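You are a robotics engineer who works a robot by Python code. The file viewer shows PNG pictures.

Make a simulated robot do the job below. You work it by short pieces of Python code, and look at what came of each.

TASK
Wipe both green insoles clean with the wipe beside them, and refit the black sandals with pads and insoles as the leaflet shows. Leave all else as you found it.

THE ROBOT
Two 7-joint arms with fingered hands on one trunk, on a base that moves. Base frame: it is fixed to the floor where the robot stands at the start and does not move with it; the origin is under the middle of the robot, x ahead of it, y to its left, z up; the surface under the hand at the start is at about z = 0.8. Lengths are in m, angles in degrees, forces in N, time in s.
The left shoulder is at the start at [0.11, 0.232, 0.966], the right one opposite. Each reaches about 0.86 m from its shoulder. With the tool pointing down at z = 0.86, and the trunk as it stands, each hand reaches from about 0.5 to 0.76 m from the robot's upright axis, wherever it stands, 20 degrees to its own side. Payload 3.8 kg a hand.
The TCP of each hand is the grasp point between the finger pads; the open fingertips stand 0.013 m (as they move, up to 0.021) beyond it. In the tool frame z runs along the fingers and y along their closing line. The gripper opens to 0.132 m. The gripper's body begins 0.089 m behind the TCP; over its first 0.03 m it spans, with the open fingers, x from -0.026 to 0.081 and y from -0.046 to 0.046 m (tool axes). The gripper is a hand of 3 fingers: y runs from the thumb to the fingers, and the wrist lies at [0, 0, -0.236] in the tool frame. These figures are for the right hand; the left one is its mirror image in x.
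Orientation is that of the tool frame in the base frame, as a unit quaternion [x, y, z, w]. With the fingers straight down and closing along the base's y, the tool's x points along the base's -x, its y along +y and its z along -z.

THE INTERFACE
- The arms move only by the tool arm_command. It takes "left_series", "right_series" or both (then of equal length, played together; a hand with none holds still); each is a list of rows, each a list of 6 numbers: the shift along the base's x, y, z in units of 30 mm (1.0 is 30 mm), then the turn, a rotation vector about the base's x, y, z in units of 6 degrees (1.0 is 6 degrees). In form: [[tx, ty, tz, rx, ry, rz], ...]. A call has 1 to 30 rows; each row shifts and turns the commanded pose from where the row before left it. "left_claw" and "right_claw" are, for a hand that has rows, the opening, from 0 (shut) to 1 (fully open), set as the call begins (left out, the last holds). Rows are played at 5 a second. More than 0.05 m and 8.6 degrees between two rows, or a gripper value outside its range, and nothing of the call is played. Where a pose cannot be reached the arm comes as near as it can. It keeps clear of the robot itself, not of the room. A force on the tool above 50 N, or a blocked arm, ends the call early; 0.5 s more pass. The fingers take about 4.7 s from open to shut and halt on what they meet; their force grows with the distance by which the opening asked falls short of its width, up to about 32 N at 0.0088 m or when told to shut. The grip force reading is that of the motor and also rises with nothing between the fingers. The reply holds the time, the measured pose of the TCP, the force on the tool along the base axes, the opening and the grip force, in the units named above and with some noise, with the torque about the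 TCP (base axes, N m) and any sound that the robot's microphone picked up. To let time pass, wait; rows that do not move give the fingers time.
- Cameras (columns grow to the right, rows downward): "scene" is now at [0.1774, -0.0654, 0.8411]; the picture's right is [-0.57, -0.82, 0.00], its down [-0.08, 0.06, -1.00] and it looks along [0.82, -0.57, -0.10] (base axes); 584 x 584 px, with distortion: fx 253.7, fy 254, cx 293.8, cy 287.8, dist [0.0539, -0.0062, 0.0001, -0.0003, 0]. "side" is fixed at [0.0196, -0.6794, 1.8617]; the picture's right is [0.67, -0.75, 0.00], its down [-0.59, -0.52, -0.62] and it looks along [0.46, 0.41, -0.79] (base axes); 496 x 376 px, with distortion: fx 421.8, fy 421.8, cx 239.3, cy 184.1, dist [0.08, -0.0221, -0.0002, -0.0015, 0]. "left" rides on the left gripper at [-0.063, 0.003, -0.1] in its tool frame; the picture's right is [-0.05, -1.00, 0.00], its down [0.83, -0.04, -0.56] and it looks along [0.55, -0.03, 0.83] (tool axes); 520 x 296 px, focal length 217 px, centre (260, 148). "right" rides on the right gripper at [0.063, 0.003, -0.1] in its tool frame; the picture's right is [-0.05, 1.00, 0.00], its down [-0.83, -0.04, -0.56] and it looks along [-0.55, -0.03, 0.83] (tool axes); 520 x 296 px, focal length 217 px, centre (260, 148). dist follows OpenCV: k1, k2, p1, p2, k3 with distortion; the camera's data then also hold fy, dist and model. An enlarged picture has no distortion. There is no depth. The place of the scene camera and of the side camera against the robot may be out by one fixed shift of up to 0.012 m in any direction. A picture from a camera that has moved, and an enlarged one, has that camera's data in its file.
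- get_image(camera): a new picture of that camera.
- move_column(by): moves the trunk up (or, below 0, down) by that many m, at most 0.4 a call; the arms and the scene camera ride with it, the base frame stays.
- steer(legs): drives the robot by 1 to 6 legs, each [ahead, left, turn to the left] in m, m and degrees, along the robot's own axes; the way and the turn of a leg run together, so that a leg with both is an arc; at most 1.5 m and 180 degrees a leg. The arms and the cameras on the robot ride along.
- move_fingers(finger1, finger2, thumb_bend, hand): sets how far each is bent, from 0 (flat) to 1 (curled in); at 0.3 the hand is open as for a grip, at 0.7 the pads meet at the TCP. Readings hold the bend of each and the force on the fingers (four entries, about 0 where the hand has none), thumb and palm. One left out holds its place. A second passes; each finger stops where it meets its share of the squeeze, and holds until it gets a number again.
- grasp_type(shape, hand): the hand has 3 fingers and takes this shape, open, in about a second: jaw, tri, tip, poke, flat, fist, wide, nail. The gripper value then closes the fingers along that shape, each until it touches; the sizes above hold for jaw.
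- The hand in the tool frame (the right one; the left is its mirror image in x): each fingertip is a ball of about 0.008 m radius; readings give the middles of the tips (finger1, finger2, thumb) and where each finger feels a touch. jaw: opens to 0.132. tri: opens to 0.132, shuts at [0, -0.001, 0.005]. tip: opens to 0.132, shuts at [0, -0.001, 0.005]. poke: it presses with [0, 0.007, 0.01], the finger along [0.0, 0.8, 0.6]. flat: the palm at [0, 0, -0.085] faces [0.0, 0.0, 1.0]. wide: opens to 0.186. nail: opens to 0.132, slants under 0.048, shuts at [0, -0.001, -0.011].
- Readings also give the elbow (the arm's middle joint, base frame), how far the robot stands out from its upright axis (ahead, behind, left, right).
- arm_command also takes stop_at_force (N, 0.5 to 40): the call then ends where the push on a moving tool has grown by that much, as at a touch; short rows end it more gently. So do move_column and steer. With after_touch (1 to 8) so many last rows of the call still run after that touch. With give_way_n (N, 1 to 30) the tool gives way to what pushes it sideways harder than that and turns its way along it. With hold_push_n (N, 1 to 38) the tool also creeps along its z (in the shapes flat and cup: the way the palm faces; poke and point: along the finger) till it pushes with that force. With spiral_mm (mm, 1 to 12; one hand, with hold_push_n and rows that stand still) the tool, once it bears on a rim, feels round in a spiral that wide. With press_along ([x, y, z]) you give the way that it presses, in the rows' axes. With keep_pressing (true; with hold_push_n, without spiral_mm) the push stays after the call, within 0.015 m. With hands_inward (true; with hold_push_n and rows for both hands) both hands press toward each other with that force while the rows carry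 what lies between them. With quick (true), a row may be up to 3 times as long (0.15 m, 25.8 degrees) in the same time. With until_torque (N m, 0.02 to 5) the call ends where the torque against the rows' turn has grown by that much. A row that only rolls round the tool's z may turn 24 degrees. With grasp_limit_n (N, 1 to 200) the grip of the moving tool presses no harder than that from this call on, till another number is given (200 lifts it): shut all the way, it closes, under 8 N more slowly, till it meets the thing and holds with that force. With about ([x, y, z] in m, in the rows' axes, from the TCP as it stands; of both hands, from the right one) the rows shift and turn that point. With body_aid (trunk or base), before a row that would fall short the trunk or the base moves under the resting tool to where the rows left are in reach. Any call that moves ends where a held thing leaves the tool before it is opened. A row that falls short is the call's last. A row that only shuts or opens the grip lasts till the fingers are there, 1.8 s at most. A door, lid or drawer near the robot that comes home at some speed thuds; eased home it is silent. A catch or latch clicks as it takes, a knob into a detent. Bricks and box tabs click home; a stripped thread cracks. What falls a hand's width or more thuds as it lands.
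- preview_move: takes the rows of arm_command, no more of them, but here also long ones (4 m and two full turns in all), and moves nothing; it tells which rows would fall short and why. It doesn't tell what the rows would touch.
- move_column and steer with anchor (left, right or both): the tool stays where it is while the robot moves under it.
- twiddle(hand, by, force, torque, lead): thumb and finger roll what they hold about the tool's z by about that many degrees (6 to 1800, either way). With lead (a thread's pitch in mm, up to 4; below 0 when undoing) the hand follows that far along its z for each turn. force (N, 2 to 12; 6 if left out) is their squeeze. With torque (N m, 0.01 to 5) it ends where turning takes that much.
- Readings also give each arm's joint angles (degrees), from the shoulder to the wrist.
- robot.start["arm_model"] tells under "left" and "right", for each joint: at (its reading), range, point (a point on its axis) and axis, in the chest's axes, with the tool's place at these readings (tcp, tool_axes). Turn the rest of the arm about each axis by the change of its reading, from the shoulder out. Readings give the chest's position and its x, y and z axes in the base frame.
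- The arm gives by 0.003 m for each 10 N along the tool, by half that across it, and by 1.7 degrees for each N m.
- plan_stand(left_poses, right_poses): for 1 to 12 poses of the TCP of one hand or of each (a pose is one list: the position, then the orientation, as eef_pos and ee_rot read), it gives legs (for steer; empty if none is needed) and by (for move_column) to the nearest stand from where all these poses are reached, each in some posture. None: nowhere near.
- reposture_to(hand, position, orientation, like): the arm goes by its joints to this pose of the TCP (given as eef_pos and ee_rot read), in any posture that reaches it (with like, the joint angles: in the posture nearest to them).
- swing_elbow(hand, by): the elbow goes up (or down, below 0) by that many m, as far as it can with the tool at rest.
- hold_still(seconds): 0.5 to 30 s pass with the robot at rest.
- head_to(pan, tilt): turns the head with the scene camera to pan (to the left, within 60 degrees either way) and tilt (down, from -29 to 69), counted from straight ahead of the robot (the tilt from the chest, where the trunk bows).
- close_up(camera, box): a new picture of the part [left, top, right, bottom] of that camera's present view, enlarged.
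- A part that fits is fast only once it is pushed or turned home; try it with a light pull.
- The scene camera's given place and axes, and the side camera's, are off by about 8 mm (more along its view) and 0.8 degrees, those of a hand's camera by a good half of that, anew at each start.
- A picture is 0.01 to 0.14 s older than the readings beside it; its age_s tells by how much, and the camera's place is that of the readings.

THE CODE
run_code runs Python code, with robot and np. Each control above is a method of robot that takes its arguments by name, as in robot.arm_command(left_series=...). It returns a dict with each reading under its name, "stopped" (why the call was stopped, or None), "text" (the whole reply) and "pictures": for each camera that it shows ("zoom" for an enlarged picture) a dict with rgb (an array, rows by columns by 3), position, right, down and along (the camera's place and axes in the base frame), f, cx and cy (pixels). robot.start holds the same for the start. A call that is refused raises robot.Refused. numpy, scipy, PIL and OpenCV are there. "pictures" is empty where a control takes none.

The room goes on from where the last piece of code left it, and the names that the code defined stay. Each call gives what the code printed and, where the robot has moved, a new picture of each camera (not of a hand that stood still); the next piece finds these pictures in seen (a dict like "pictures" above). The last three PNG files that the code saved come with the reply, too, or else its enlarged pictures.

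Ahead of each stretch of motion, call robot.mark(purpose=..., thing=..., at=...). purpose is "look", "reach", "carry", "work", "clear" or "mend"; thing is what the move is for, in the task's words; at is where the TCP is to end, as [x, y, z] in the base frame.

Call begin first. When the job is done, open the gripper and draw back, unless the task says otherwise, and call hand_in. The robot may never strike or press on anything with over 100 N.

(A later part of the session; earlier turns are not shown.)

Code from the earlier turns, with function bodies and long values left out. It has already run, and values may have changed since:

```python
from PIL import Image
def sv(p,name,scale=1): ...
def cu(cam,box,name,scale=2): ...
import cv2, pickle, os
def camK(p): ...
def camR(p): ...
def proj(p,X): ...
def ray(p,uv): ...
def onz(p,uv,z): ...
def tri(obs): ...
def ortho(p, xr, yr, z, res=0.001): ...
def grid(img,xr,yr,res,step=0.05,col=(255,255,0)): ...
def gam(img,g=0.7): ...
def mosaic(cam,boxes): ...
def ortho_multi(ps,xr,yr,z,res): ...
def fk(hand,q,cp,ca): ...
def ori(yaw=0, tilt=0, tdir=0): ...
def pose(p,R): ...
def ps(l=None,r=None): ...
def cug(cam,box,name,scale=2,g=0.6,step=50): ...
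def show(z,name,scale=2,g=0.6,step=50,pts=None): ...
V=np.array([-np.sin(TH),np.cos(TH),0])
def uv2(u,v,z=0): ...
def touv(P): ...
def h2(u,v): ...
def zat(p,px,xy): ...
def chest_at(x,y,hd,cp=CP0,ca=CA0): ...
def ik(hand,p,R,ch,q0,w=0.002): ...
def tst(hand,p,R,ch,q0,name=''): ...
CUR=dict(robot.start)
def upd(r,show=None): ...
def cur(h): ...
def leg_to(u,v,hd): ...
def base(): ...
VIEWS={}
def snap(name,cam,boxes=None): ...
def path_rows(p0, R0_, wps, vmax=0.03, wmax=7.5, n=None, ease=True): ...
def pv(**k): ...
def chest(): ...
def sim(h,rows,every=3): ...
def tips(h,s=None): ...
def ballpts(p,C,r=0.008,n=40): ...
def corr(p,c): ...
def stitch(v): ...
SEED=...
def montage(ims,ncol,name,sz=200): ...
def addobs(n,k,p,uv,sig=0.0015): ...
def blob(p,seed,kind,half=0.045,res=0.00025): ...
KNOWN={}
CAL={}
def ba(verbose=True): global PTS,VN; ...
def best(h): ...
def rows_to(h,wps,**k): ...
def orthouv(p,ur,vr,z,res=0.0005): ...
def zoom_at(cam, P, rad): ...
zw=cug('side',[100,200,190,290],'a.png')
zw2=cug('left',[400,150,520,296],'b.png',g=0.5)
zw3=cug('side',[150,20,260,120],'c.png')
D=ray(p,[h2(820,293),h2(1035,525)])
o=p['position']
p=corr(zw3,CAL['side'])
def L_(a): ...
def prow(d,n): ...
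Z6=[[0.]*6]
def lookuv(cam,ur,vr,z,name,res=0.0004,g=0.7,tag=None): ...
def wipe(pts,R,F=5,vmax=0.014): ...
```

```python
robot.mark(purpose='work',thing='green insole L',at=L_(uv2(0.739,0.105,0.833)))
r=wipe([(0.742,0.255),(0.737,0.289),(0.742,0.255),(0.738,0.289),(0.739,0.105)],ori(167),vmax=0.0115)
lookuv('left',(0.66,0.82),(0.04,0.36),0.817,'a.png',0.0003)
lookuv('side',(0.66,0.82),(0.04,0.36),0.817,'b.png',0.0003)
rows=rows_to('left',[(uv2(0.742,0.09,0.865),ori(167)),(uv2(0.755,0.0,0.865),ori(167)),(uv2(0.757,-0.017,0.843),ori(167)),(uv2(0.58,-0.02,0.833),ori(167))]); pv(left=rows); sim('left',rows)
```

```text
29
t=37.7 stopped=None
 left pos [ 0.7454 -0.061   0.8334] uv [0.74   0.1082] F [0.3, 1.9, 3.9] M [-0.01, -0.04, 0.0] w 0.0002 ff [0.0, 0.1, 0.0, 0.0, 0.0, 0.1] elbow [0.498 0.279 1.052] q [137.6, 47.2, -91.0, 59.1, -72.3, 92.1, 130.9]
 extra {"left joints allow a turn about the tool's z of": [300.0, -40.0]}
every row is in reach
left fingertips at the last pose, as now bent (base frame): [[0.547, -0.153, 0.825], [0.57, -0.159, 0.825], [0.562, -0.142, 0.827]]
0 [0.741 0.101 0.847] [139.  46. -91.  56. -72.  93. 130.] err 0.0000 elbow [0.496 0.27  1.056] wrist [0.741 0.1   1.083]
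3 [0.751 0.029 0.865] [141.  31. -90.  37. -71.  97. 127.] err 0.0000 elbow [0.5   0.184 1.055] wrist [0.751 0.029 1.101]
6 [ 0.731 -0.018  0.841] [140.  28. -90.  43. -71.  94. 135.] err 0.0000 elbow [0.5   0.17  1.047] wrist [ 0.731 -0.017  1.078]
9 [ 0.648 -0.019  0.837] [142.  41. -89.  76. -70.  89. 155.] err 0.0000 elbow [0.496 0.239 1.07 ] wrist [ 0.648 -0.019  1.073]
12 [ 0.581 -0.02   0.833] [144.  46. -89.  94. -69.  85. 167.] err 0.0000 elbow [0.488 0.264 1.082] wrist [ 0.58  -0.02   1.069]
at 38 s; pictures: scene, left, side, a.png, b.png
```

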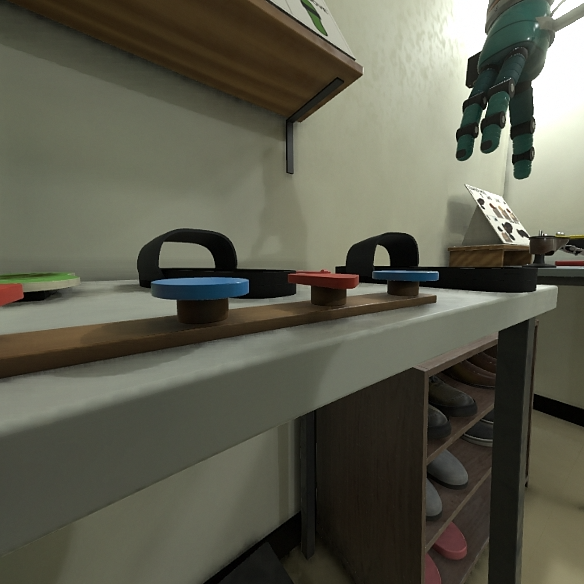

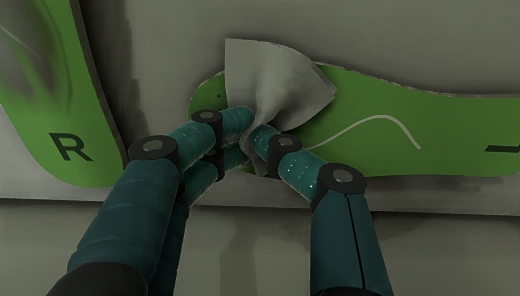

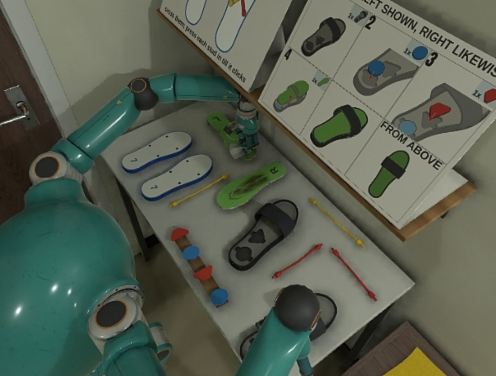

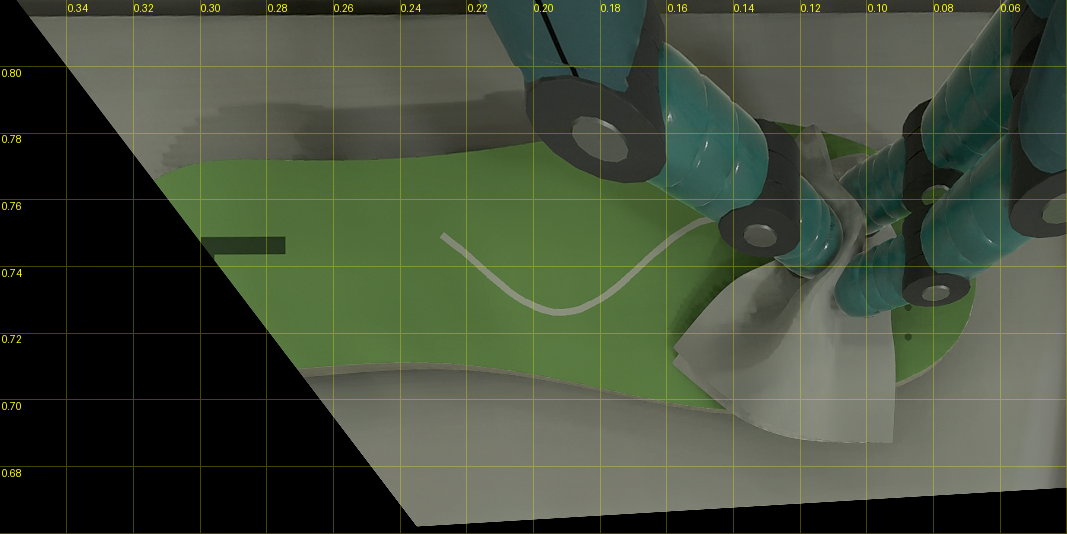

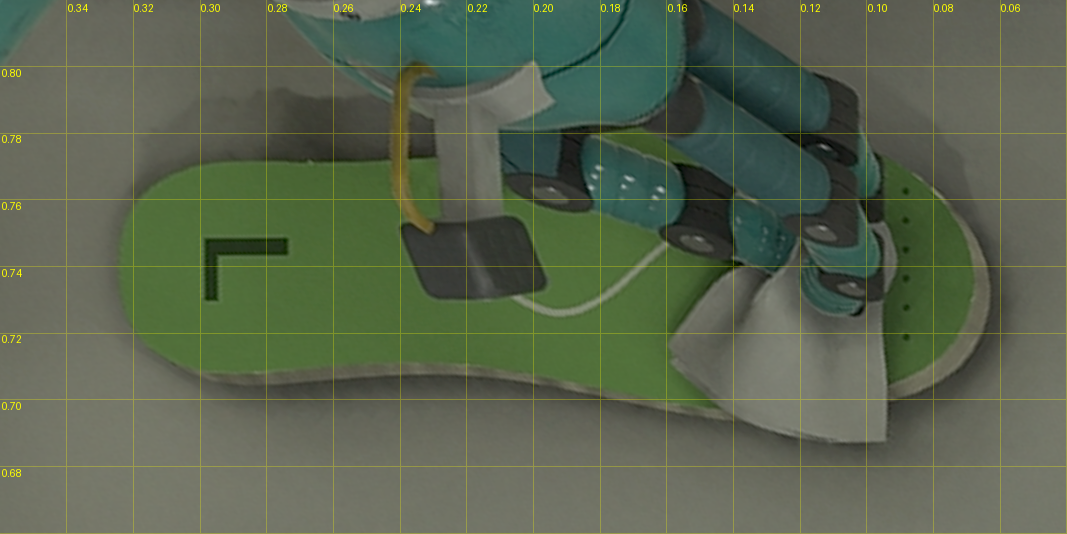

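```python
robot.mark(purpose='carry',thing='wipe',at=L_(uv2(0.755,-0.016,0.834)))
r=upd(robot.arm_command(left_series=rows_to('left',[(uv2(0.741,0.10,0.855),ori(166)),(uv2(0.746,0.06,0.866),ori(162)),(uv2(0.753,-0.002,0.864),ori(156)),(uv2(0.755,-0.016,0.841),ori(155))],vmax=0.022)),['left'])
r=upd(robot.arm_command(left_series=rows_to('left',[(uv2(0.755,-0.016,0.831),ori(155))],vmax=0.003,ease=False),stop_at_force=3),['left'])
robot.mark(purpose='work',thing='green insole R',at=L_(uv2(0.588,-0.018,0.833)))
r=wipe([(0.588,-0.018)],ori(155),vmax=0.0125)
lookuv('left',(0.5,0.83),(-0.10,0.36),0.817,'a.png',0.0004)
lookuv('side',(0.5,0.83),(-0.10,0.36),0.817,'b.png',0.0004)
```

```text
t=39.9 stopped=None
 left pos [ 0.7304 -0.1863  0.8378] uv [ 0.7536 -0.0172] F [0.1, 1.3, 0.5] M [0.01, 0.0, 0.05] w 0.0002 ff [0.0, 0.0, 0.0, 0.1, 0.0, 0.0] elbow [0.494 0.125 1.03 ] q [139.4, 19.4, -89.2, 23.3, -72.6, 96.9, 112.2]
 extra {"left joints allow a turn about the tool's z of": [280.0, -70.0]}
t=41.2 stopped=stopped in row 3 (left hand): the force on the tool changed by as much as was asked; the commanded pose now lies on the row's line, as far along as the tool got
 left pos [ 0.7312 -0.1853  0.8348] uv [ 0.7541 -0.0161] F [-0.3, 0.2, 0.7] M [0.0, -0.01, 0.05] w 0.0002 ff [0.0, 0.1, 0.1, 0.0, 0.1, 0.0] elbow [0.494 0.128 1.03 ] q [139.1, 19.6, -89.5, 24.0, -72.9, 96.3, 112.5]
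 extra {"left joints allow a turn about the tool's z of": [280.0, -70.0], 'stopped in row 3 (left hand)': "the force on the tool changed by as much as was asked; the commanded pose now lies on the row's line, as far along as the tool got"}
15
t=44.6 stopped=None
 left pos [ 0.5694 -0.1492  0.8337] uv [ 0.5884 -0.0173] F [0.7, -0.6, 3.8] M [-0.02, -0.01, 0.04] w 0.0002 ff [0.0, 0.0, 0.1, 0.0, 0.0, 0.1] elbow [0.494 0.266 1.078] q [141.9, 45.5, -86.4, 92.5, -70.5, 87.2, 154.6]
 extra {"left joints allow a turn about the tool's z of": [330.0, -20.0]}
at 45 s; pictures: scene, left, side, a.png, b.png
```

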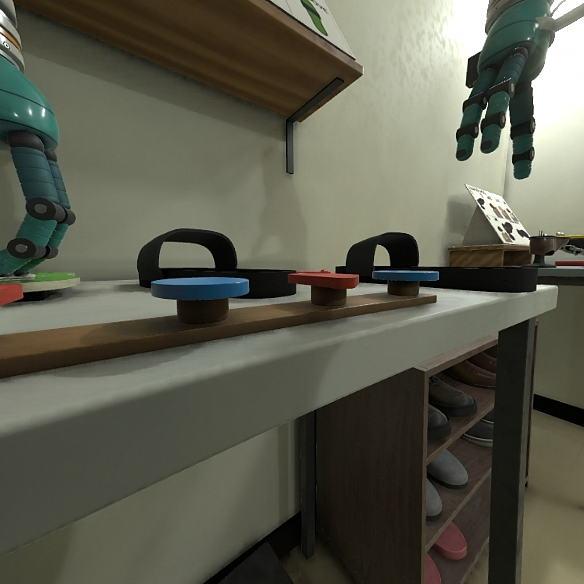

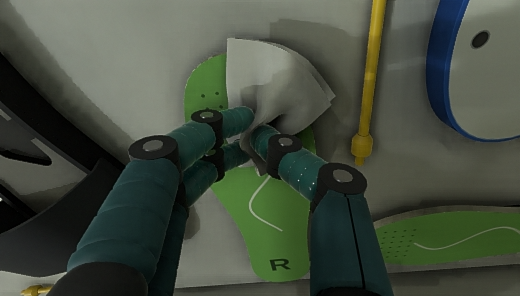

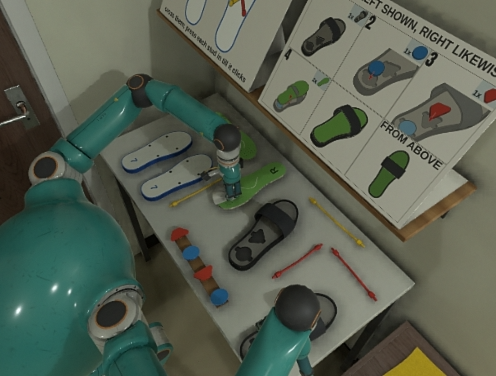

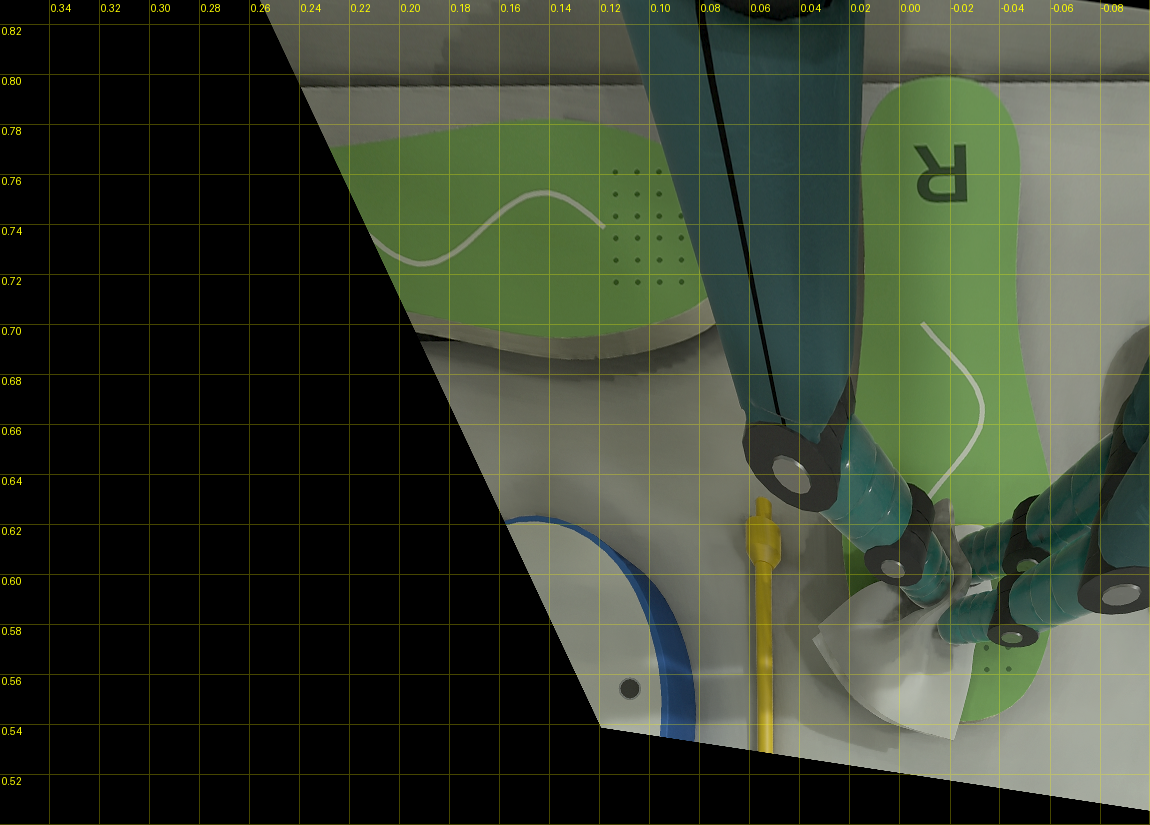

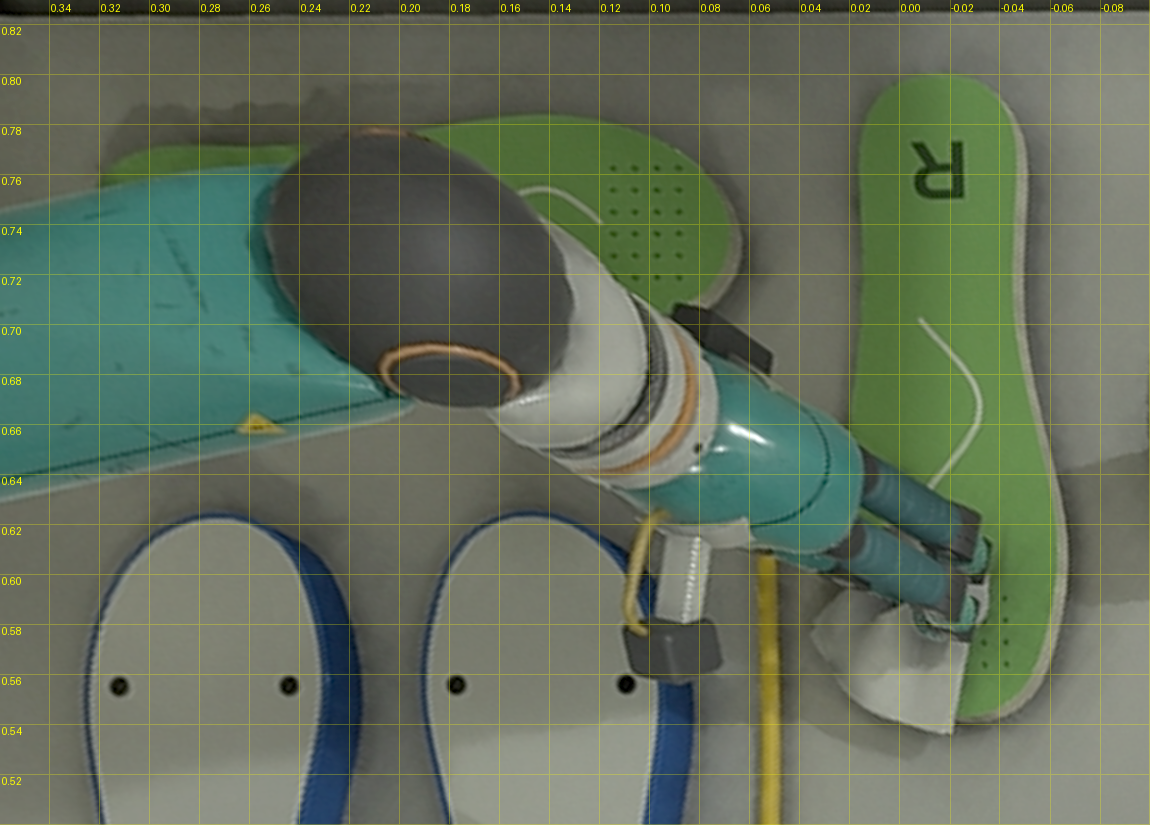

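```python
robot.mark(purpose='work',thing='green insole R',at=L_(uv2(0.735,-0.018,0.833)))
r=wipe([(0.582,-0.023),(0.65,-0.023),(0.735,-0.018)],ori(155),vmax=0.0125)
def enh(o):
    f=cv2.GaussianBlur(o.astype(np.float32),(0,0),1.2); q=f[:,:,0]/np.maximum(f[:,:,1],1); m=(f[:,:,1]-f[:,:,2])>0.35*f[:,:,1]
    med=np.median(q[m]); e=np.clip(128-(q-med)*2500,0,255); e[~m]=0; return np.dstack([e]*3).astype(np.uint8)
p=zoom_at('side',[uv2(u,v,0.817) for u in (0.53,0.72) for v in (-0.08,0.04)],0)
o=orthouv(p,(0.53,0.72),(-0.08,0.04),0.817,0.00025); Image.fromarray(np.hstack([gam(o),enh(o)])).save('a.png')
```

```text
14
t=47.8 stopped=None
 left pos [ 0.7103 -0.1831  0.8342] uv [ 0.7333 -0.0186] F [-1.8, 0.9, 6.7] M [-0.03, 0.04, 0.0] w 0.0002 ff [0.0, 0.0, 0.0, 0.0, 0.0, 0.1] elbow [0.504 0.166 1.038] q [138.8, 26.7, -87.6, 40.4, -73.1, 94.9, 121.5]
 extra {"left joints allow a turn about the tool's z of": [290.0, -50.0]}
at 48 s; pictures: scene, left, side, a.png
```

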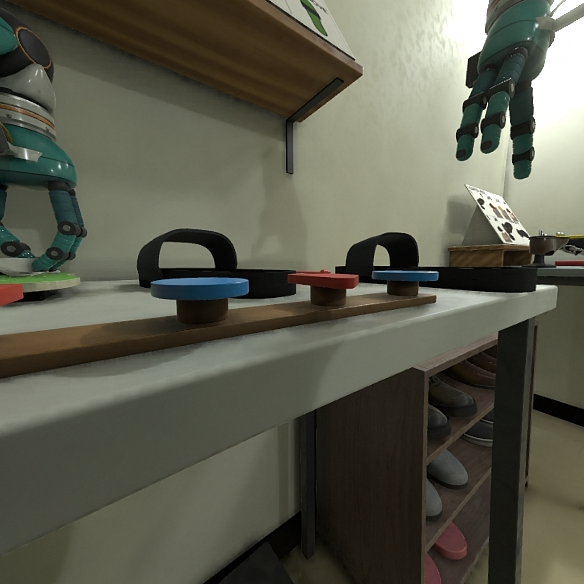

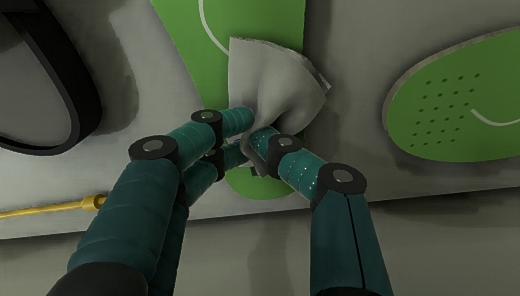

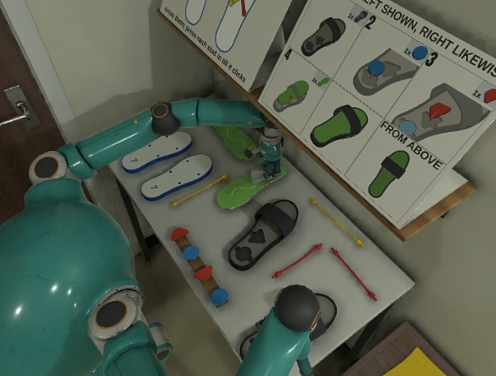

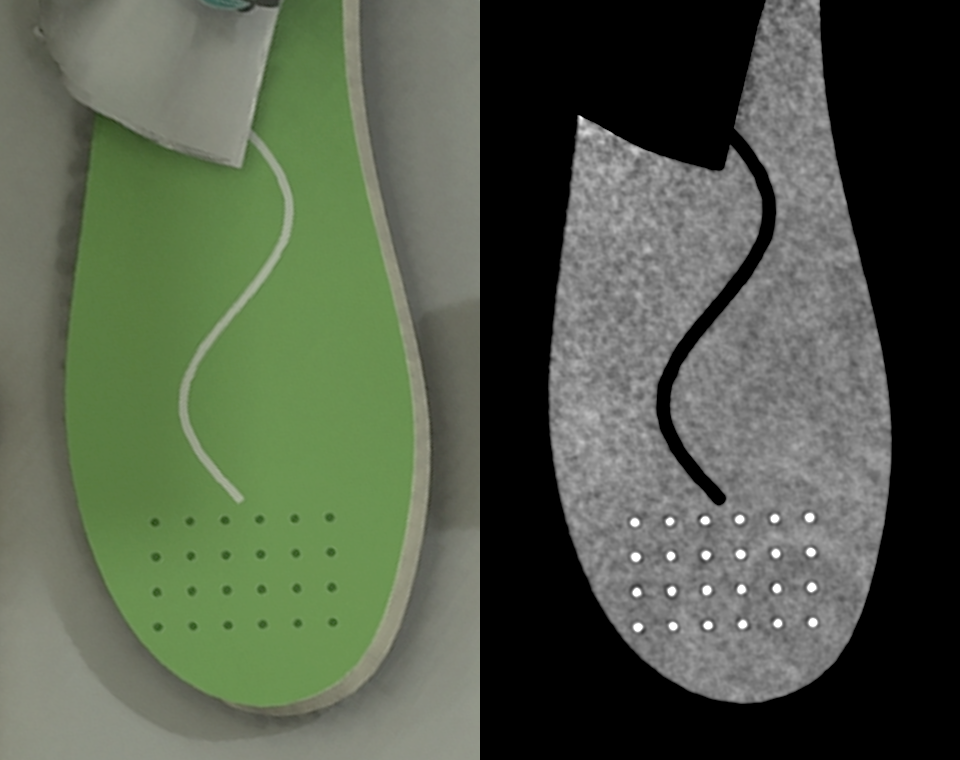

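```python
robot.mark(purpose='carry',thing='wipe',at=[0.651,-0.574,0.818])
r=upd(robot.arm_command(left_series=rows_to('left',[(uv2(0.734,-0.016,0.855),ori(157)),(uv2(0.742,0.02,0.889),ori(172))],vmax=0.022)),['left'])
p=zoom_at('side',[uv2(u,v,0.817) for u in (0.53,0.81) for v in (-0.08,0.04)],0)
o=orthouv(p,(0.53,0.81),(-0.08,0.04),0.817,0.0003); Image.fromarray(np.hstack([gam(o),enh(o)])).save('a.png')
snap('l5','left'); p=corr(stitch(VIEWS['l5']),CAL['left'])
o=orthouv(p,(0.66,0.81),(-0.07,0.33),0.817,0.0003); Image.fromarray(np.vstack([gam(o),enh(o)])).save('b.png')
```

```text
t=49.3 stopped=None
 left pos [ 0.7293 -0.1458  0.8874] uv [0.7434 0.022 ] F [-0.2, 0.0, 0.1] M [0.04, 0.01, 0.05] w 0.0002 ff [0.1, 0.0, 0.0, 0.0, 0.0, 0.0] elbow [0.496 0.177 1.065] q [142.7, 29.6, -88.0, 35.9, -72.1, 100.1, 132.5]
 extra {"left joints allow a turn about the tool's z of": [300.0, -40.0]}
at 49 s; pictures: scene, left, side, a.png, b.png
```

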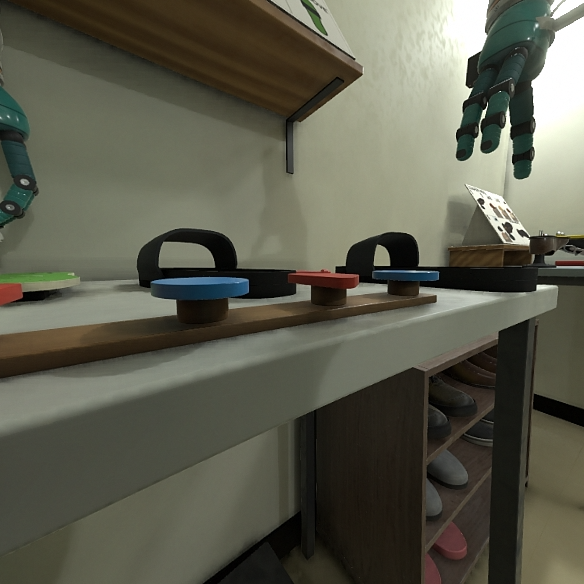

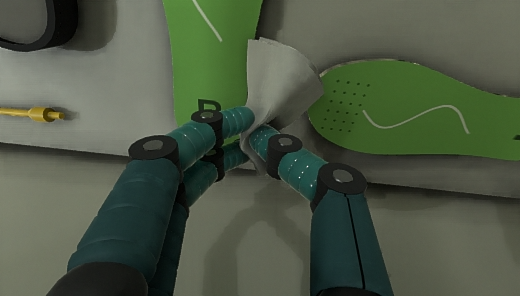

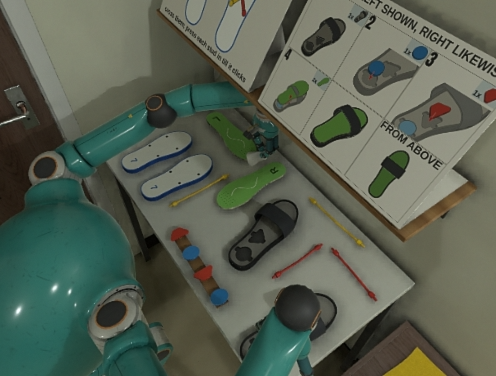

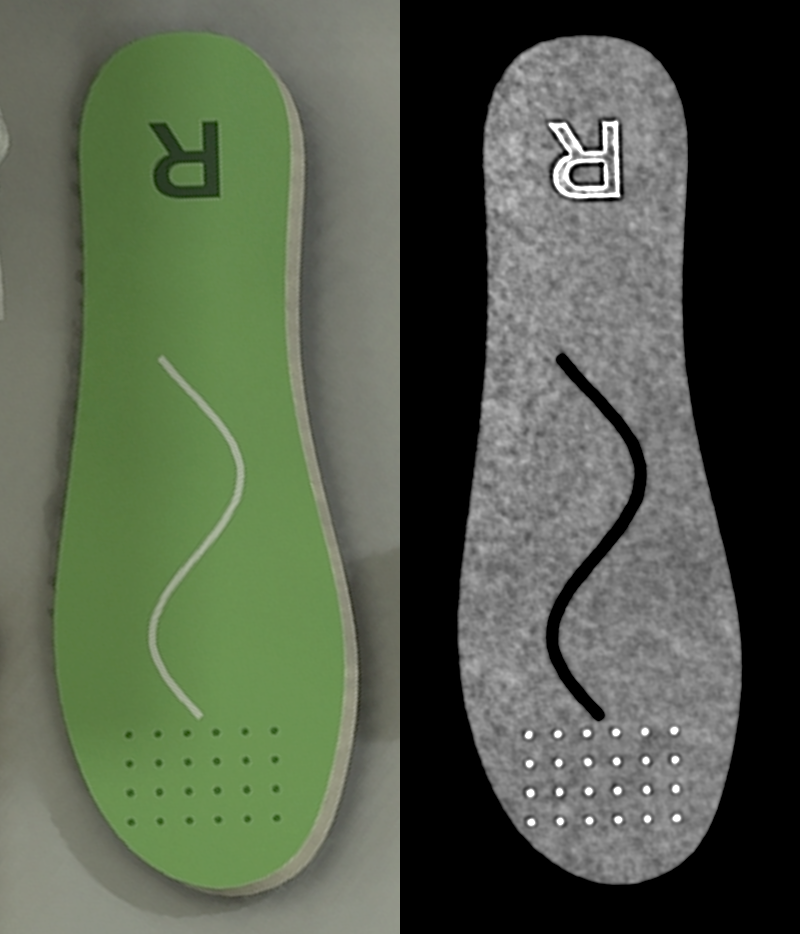

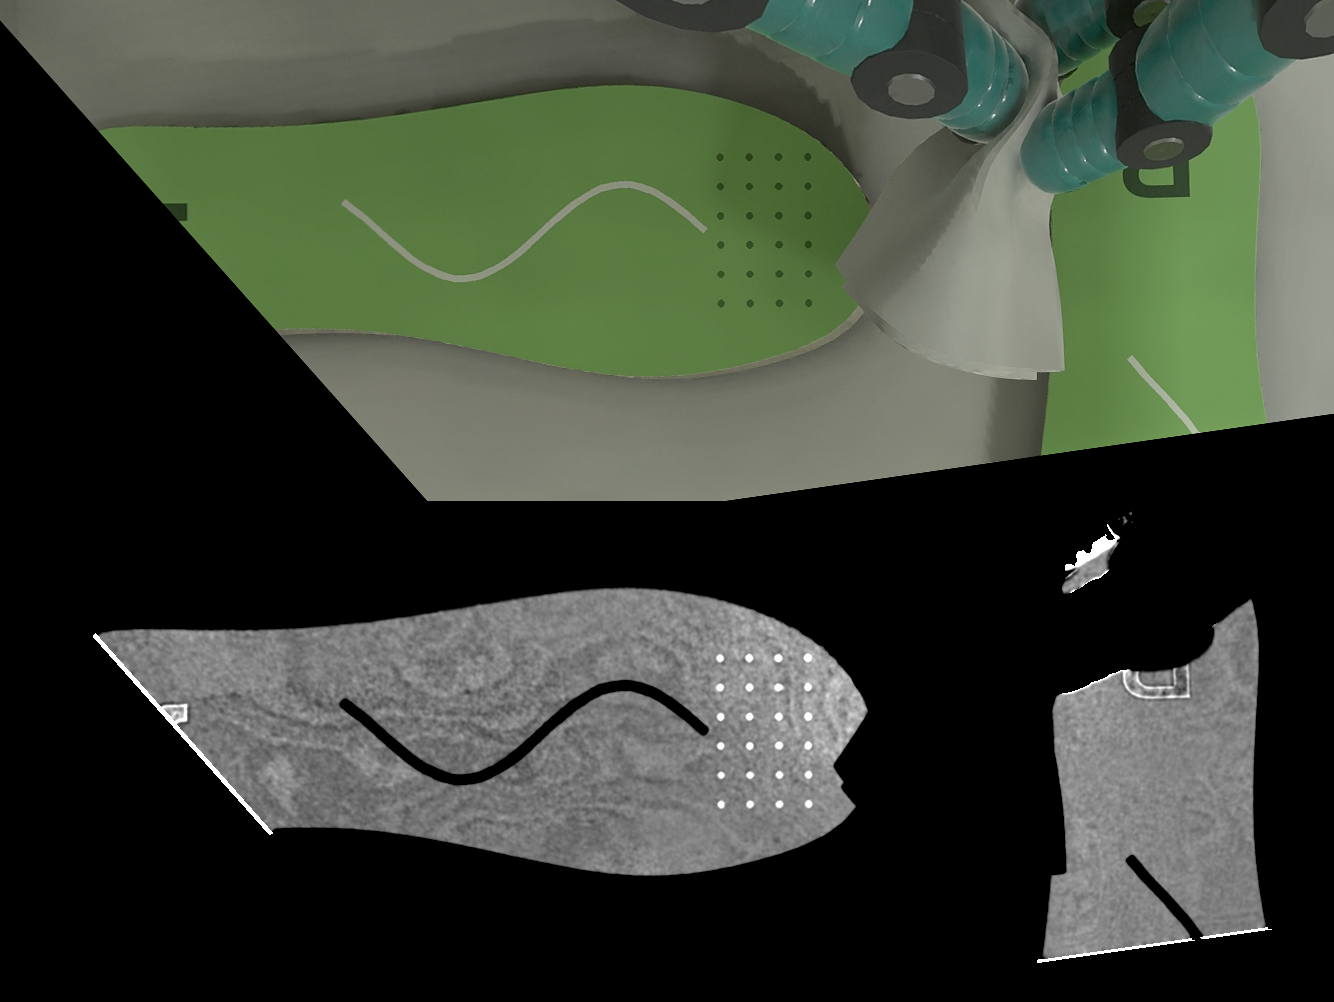

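```python
snap('r2','right')
p=zoom_at('side',[uv2(u,v,0.817) for u in (0.69,0.79) for v in (0.15,0.335)],0)
o=orthouv(p,(0.69,0.79),(0.15,0.335),0.817,0.00025); Image.fromarray(np.vstack([gam(o),enh(o)])).save('a.png')
ztr=robot.close_up(camera='right',box=[350,75,470,175])['pictures']['zoom']; show(ztr,'b.png',2,0.7,pts=ballpts(corr(ztr,CAL['right']),tips('right')))
ztr2=robot.close_up(camera='right',box=[60,100,180,190])['pictures']['zoom']; show(ztr2,'c.png',2,0.7,pts=ballpts(corr(ztr2,CAL['right']),tips('right')))
```

```text
at 49 s; pictures: a.png, b.png, c.png
```

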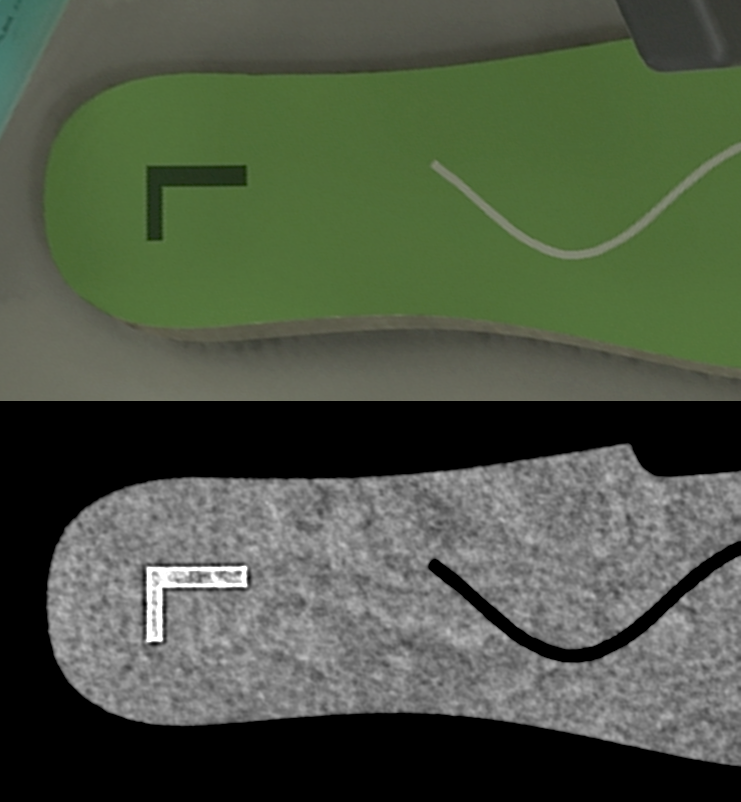

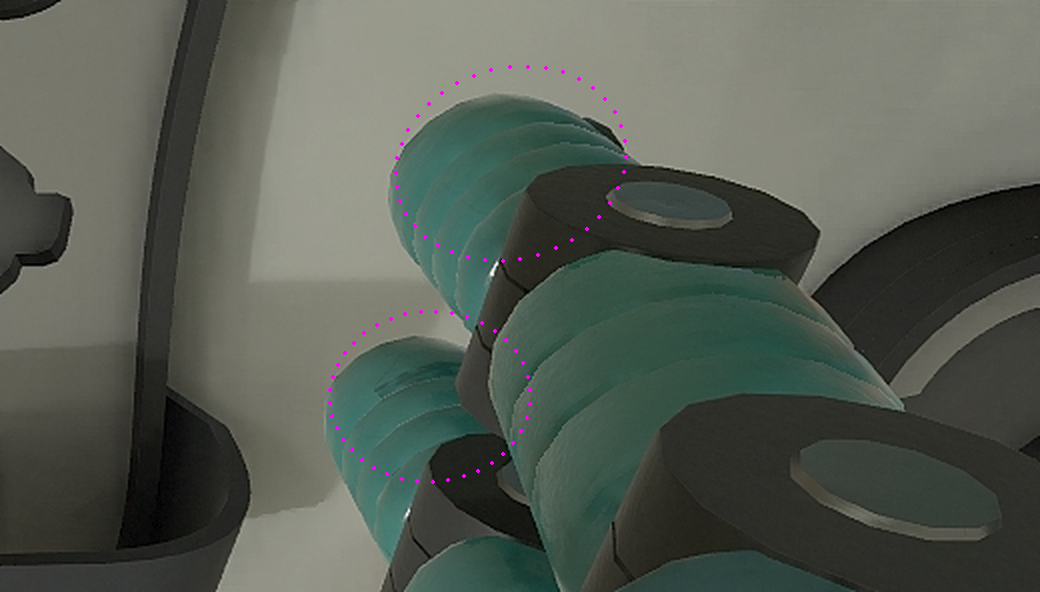

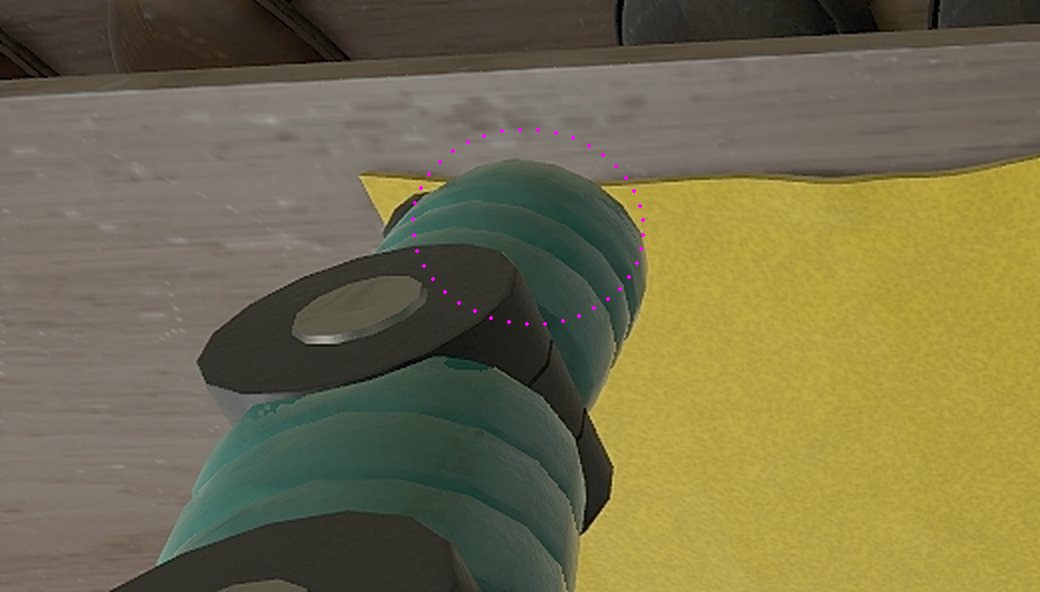

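```python
pb,Rb=best('right'); T3r=np.array([[0.012,0.074,0.005],[-0.012,0.074,0.005],[0,-0.075,0.0045]])@Rb.T+pb; T3=tips('right')
for i,(zz,d) in enumerate([(ztr,(-7,28)),(ztr,(-4,25)),(ztr2,(4,29))]):
    KNOWN['r2f%d'%i]=T3r[i]; addobs('r2','r2f%d'%i,zz,proj(corr(zz,CAL['right']),T3[i])[0]+np.array(d)/2,0.004)
robot.mark(purpose='carry',thing='wipe',at=[0.651,-0.574,0.818])
r=upd(robot.steer(legs=[leg_to(0.083,-0.27,-33)]),['left']); print(base())
rows=rows_to('left',[(np.array([0.646,-0.578,0.872]),ori(170)),(np.array([0.652,-0.574,0.826]),ori(174))],vmax=0.018); pv(left=rows)
r=upd(robot.arm_command(left_series=rows),['left'])
r=upd(robot.arm_command(left_series=rows_to('left',[(np.array([0.651,-0.574,0.8165]),ori(174))],vmax=0.003,ease=False),stop_at_force=2.5),['left'])
cug('side',[315,215,410,310],'a.png')
```

```text
t=52.5 stopped=None
 left pos [ 0.5978 -0.6091  0.8863] uv [ 0.7195 -0.459 ] F [-0.6, 0.1, -0.9] M [0.0, 0.0, 0.01] w 0.0002 ff [0.1, 0.0, 0.0, 0.0, 0.0, 0.0] elbow [ 0.537 -0.227  1.064] q [142.7, 29.9, -88.0, 36.7, -72.2, 99.6, 132.9]
(array([ 0.0822, -0.2704]), -32.9)
every row is in reach
left fingertips at the last pose, as now bent (base frame): [[0.64, -0.578, 0.82], [0.664, -0.581, 0.82], [0.653, -0.567, 0.822]]
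t=54.2 stopped=None
 left pos [ 0.6541 -0.5738  0.8266] uv [ 0.7664 -0.412 ] F [0.3, 0.9, 0.3] M [0.0, 0.01, -0.02] w 0.0002 ff [0.0, 0.0, 0.1, 0.0, 0.1, 0.0] elbow [ 0.563 -0.196  1.034] q [136.3, 35.4, -90.1, 38.6, -73.4, 94.0, 149.0]
 extra {"left joints allow a turn about the tool's z of": [320.0, -20.0]}
t=55.8 stopped=stopped in row 4 (left hand): the force on the tool changed by as much as was asked; the commanded pose now lies on the row's line, as far along as the tool got
 left pos [ 0.6505 -0.5728  0.8172] uv [ 0.7627 -0.4118] F [0.2, -0.1, 1.4] M [0.0, -0.03, -0.01] w 0.0002 ff [0.0, 0.1, 0.0, 0.0, 0.0, 0.1] elbow [ 0.566 -0.185  1.029] q [135.7, 36.8, -90.1, 42.2, -73.5, 92.7, 151.0]
 extra {"left joints allow a turn about the tool's z of": [320.0, -20.0], 'stopped in row 4 (left hand)': "the force on the tool changed by as much as was asked; the commanded pose now lies on the row's line, as far along as the tool got"}
at 56 s; pictures: scene, right, left, side, a.png
```

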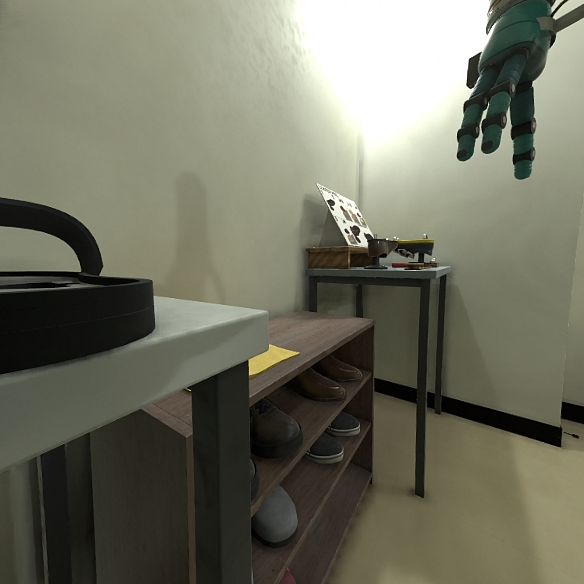

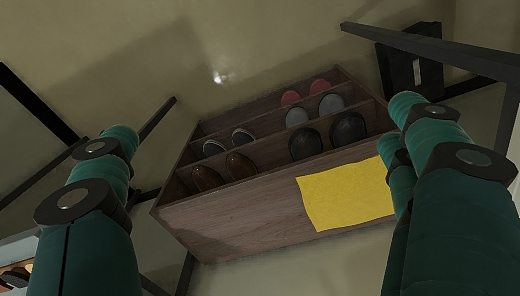

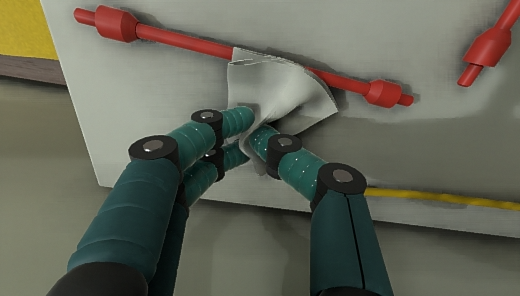

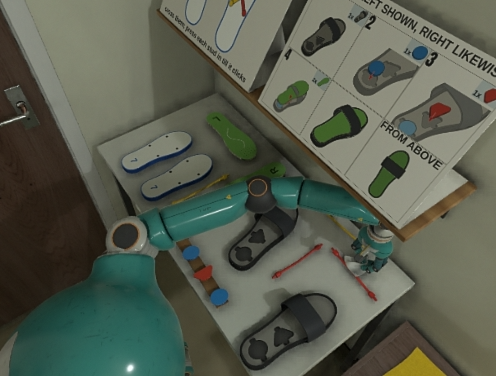

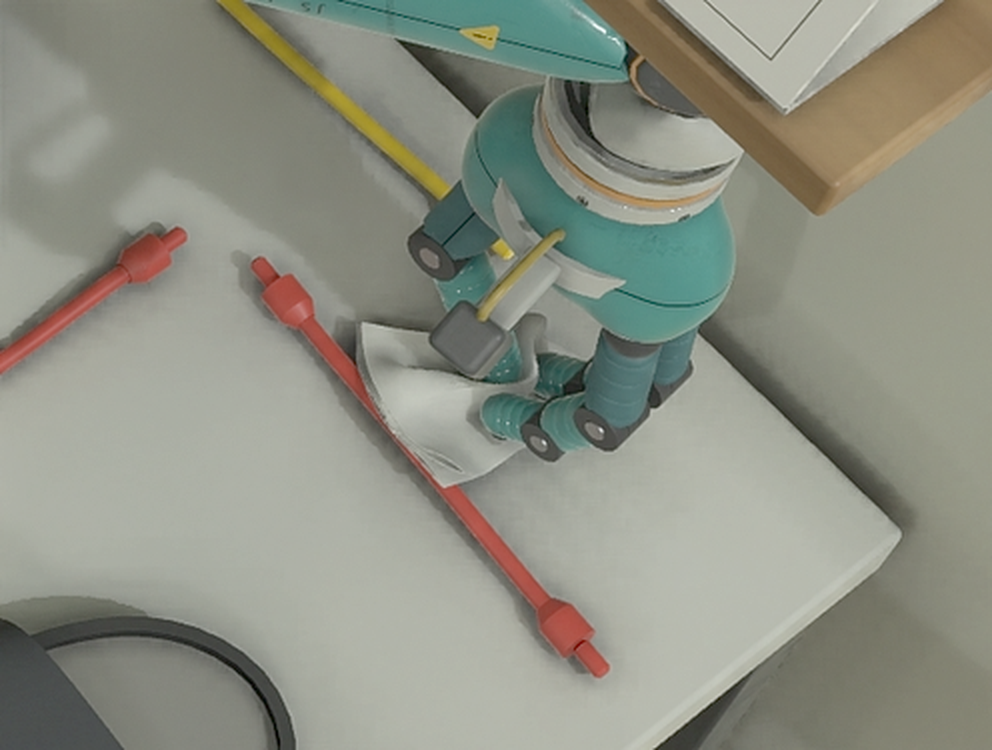

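```python
park=uv2(0.535,-0.352,0.93)
robot.mark(purpose='clear',thing='wipe',at=L_(park))
r=upd(robot.arm_command(left_series=Z6*6,left_claw=0.27),['left'])
rows=rows_to('left',[(np.array([0.651,-0.573,0.85]),ori(174)),(uv2(0.73,-0.405,0.885),ori(155)),(uv2(0.655,-0.385,0.905),ori(115)),(uv2(0.585,-0.365,0.912),ori(80)),(park,ori(57))],wmax=8); pv(left=rows)
r=upd(robot.arm_command(left_series=rows),['left'])
cug('side',[315,215,410,310],'a.png')
snap('l6','left')
```

```text
t=57.8 stopped=None
 left pos [ 0.6506 -0.5728  0.8168] uv [ 0.7628 -0.4118] F [0.2, -0.8, 0.7] M [-0.06, -0.02, -0.01] w 0.0361 ff [0.0, 0.0, 0.0, 0.0, 0.1, 0.0] elbow [ 0.566 -0.185  1.029] q [135.7, 36.8, -90.1, 42.2, -73.5, 92.7, 151.0]
 extra {'left_mean force': [0.19, 0.02, 0.4], 'right_mean force': [-0.1, -0.16, 0.14], "left joints allow a turn about the tool's z of": [320.0, -20.0]}
every row is in reach
left fingertips at the last pose, as now bent (base frame): [[0.427, -0.439, 0.924], [0.414, -0.459, 0.924], [0.465, -0.478, 0.925]]
t=61.6 stopped=None
 left pos [ 0.4424 -0.4634  0.9294] uv [ 0.5353 -0.352 ] F [0.6, -0.5, 0.4] M [0.01, 0.01, -0.02] w 0.0361 ff [0.0, 0.0, 0.0, 0.0, 0.0, 0.1] elbow [ 0.56  -0.063  1.091] q [142.7, 59.5, -71.0, 104.4, -64.1, 101.9, 80.6]
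 extra {"left joints allow a turn about the tool's z of": [250.0, -100.0]}
at 62 s; pictures: scene, left, side, a.png
```

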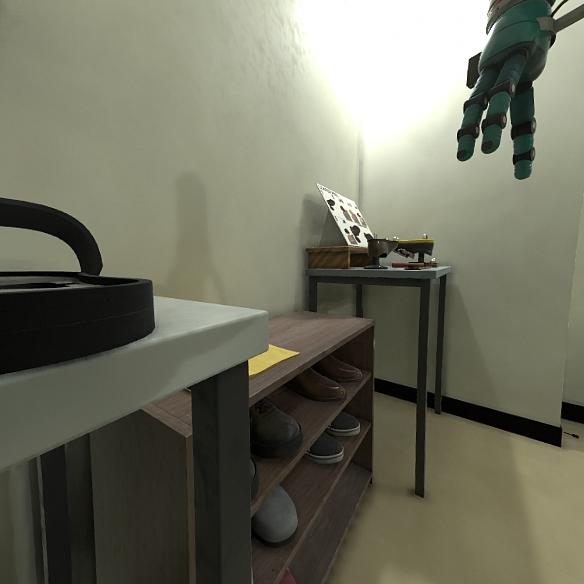

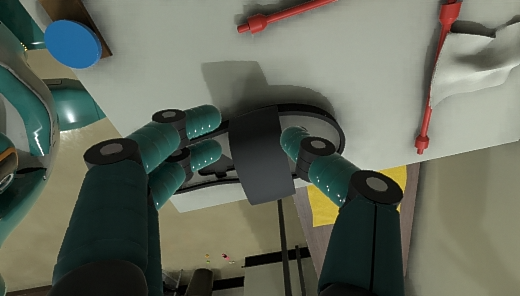

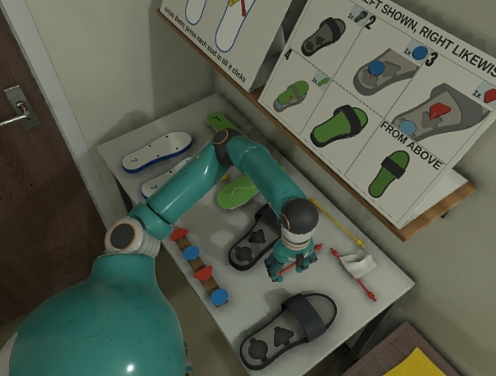

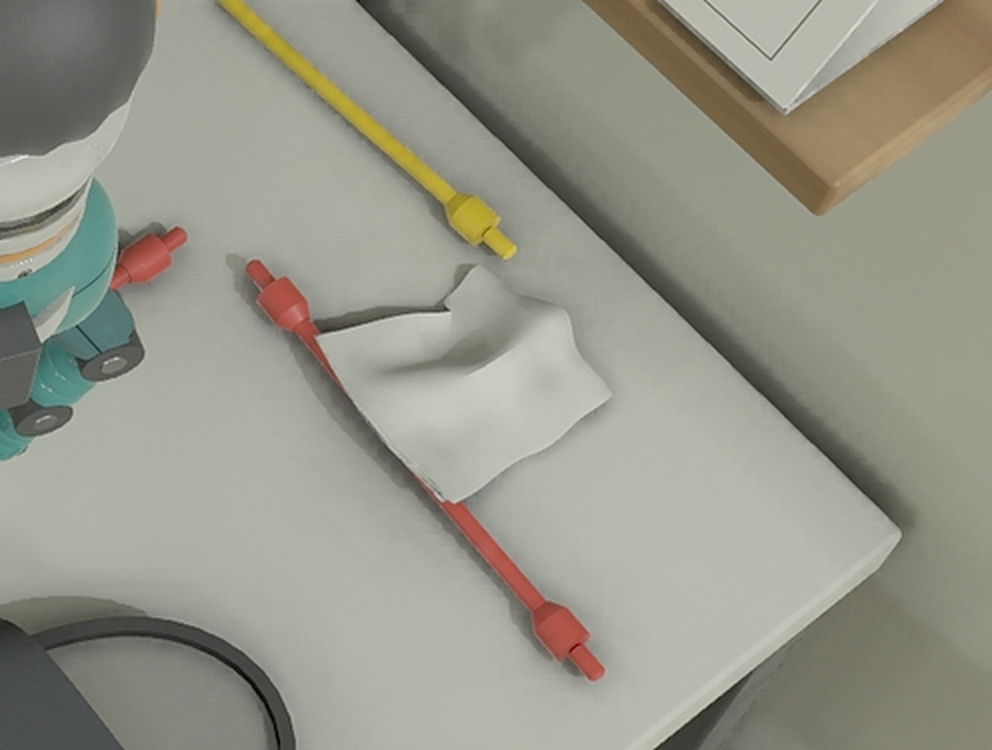

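```python
for k in ['Bheel','Barch']:
    b=stitch(VIEWS['r2']); P,C,vis=blob(b,*SEED[k]); addobs('r2',k,b,proj(b,P)[0],0.001)
b=stitch(VIEWS['l6']); P,C,vis=blob(b,*SEED['blue4']); addobs('l6','blue4',b,proj(b,P)[0],0.001)
ba()
ims=[]
for n,k in [('r2','Bheel'),('r2','Barch'),('l1','Aheel'),('r0','blue4'),('s1','blue4'),('s1','red1'),('s1','red3'),('s1','blue2')]:
    p=corr(stitch(VIEWS[n]),CAL[VIEWS[n]['cam']]+VN.get(n,0)); c=PTS[k]; z=c[2]+(0.003 if k[0] in 'rb' else 0); xr=(c[0]-.04,c[0]+.04); yr=(c[1]-.04,c[1]+.04)
    ims.append((n+k,np.array(grid(gam(ortho(p,xr,yr,z,0.0002),0.6),(-.04,.04),(-.04,.04),0.0002,0.01))))
montage(ims,4,'a.png',400)
for (u,v) in [(-0.08,-0.05)]:
    b=uv2(u,v); ch=chest_at(b[0],b[1],-13); q=CUR['right_joint angles']
    for k,yaw in [('blue4',-13),('Bheel',-13),('blue2',-13),('Aheel',0),('red3',-13),('Aarch',0),('red1',-13),('Barch',-13)]:
        P=np.array(PTS.get(k,SEED[k][0])); P[2]=0.83; q=tst('right',P,ori(yaw),ch,q,k)
```

```text
left [ 0.0048 -0.     -0.0087 -0.0003  0.0039 -0.0073] +- [0.0006 0.0008 0.001  0.0034 0.0019 0.0016]
right [-0.0014  0.003   0.0071  0.0142  0.0118 -0.0072] +- [0.0012 0.0009 0.0008 0.0033 0.0037 0.003 ]
side [ 0.0018  0.0029  0.0042 -0.005  -0.002  -0.0096] +- [0.0043 0.0049 0.0019 0.0043 0.0034 0.0024]
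Aheel [ 0.4486 -0.3143  0.817 ] [0.0005 0.0005 0.0011]
Barch [ 0.3875 -0.4935  0.8188] [0.0005 0.0004 0.001 ]
Bheel [ 0.3244 -0.474   0.8171] [0.0005 0.0005 0.0013]
blue2 [ 0.3523 -0.206   0.8203] [0.0007 0.0006 0.0013]
blue4 [ 0.3135 -0.351   0.8212] [0.0005 0.0005 0.0011]
l3f0 [ 0.6275 -0.5973  0.8575] [0.0005 0.0004 0.0006]
l3f1 [ 0.6504 -0.5997  0.857 ] [0.0005 0.0004 0.0006]
l3f2 [ 0.6441 -0.5441  0.8577] [0.0005 0.0006 0.0006]
r2f0 [ 0.2862 -0.4993  0.9514] [0.0005 0.0007 0.0006]
r2f1 [ 0.3093 -0.5043  0.9512] [0.0006 0.0008 0.0006]
r2f2 [ 0.2642 -0.6476  0.9513] [0.0005 0.0006 0.0006]
red1 [ 0.3714 -0.1357  0.8191] [0.0007 0.0006 0.0015]
red3 [ 0.3332 -0.2763  0.8207] [0.0006 0.0006 0.0013]
t1 [ 0.6382 -0.486   0.8041] [0.001  0.0007 0.002 ]
t2 [ 0.5768 -0.6553  0.8049] [0.0006 0.0006 0.0013]
t3 [ 0.7012 -0.5452  0.8025] [0.002  0.0005 0.0027]
t4 [ 0.6282 -0.4529  0.8039] [0.0009 0.0007 0.0018]
rms 12.190483995845481 [('l2', 'Bheel', np.float64(2.9)), ('r2', 'Bheel', np.float64(36.3)), ('r2', 'Barch', np.float64(75.0))]
blue4 right [-58. 137. 112. 109. -77.  97. 151.] err 0.0000 elbow [ 0.217 -0.515  1.022] wrist [ 0.384 -0.272  1.066]
Bheel right [-62. 127. 111.  97. -79.  97. 129.] err 0.0000 elbow [ 0.174 -0.55   1.025] wrist [ 0.423 -0.389  1.066]
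blue2 right [-36. 147.  90. 111. -69.  80. 162.] err 0.0410 elbow [ 0.244 -0.456  1.075] wrist [ 0.363 -0.182  1.066]
Aheel right [-42. 147.  90.  89. -73.  84. 127.] err 0.0391 elbow [ 0.25  -0.46   1.055] wrist [ 0.463 -0.25   1.064]
red3 right [-37. 147.  89. 106. -69.  87. 157.] err 0.0000 elbow [ 0.245 -0.457  1.073] wrist [ 0.387 -0.194  1.066]
Aarch right [-43. 147.  90.  86. -74.  78. 124.] err 0.0786 elbow [ 0.251 -0.461  1.051] wrist [ 0.475 -0.263  1.059]
red1 right [-35. 147.  90. 114. -69.  73. 165.] err 0.0846 elbow [ 0.243 -0.456  1.078] wrist [ 0.346 -0.175  1.065]
Barch right [-42. 136.  83.  78. -72.  91. 118.] err 0.0000 elbow [ 0.213 -0.508  1.054] wrist [ 0.489 -0.394  1.066]
at 62 s; pictures: a.png
```

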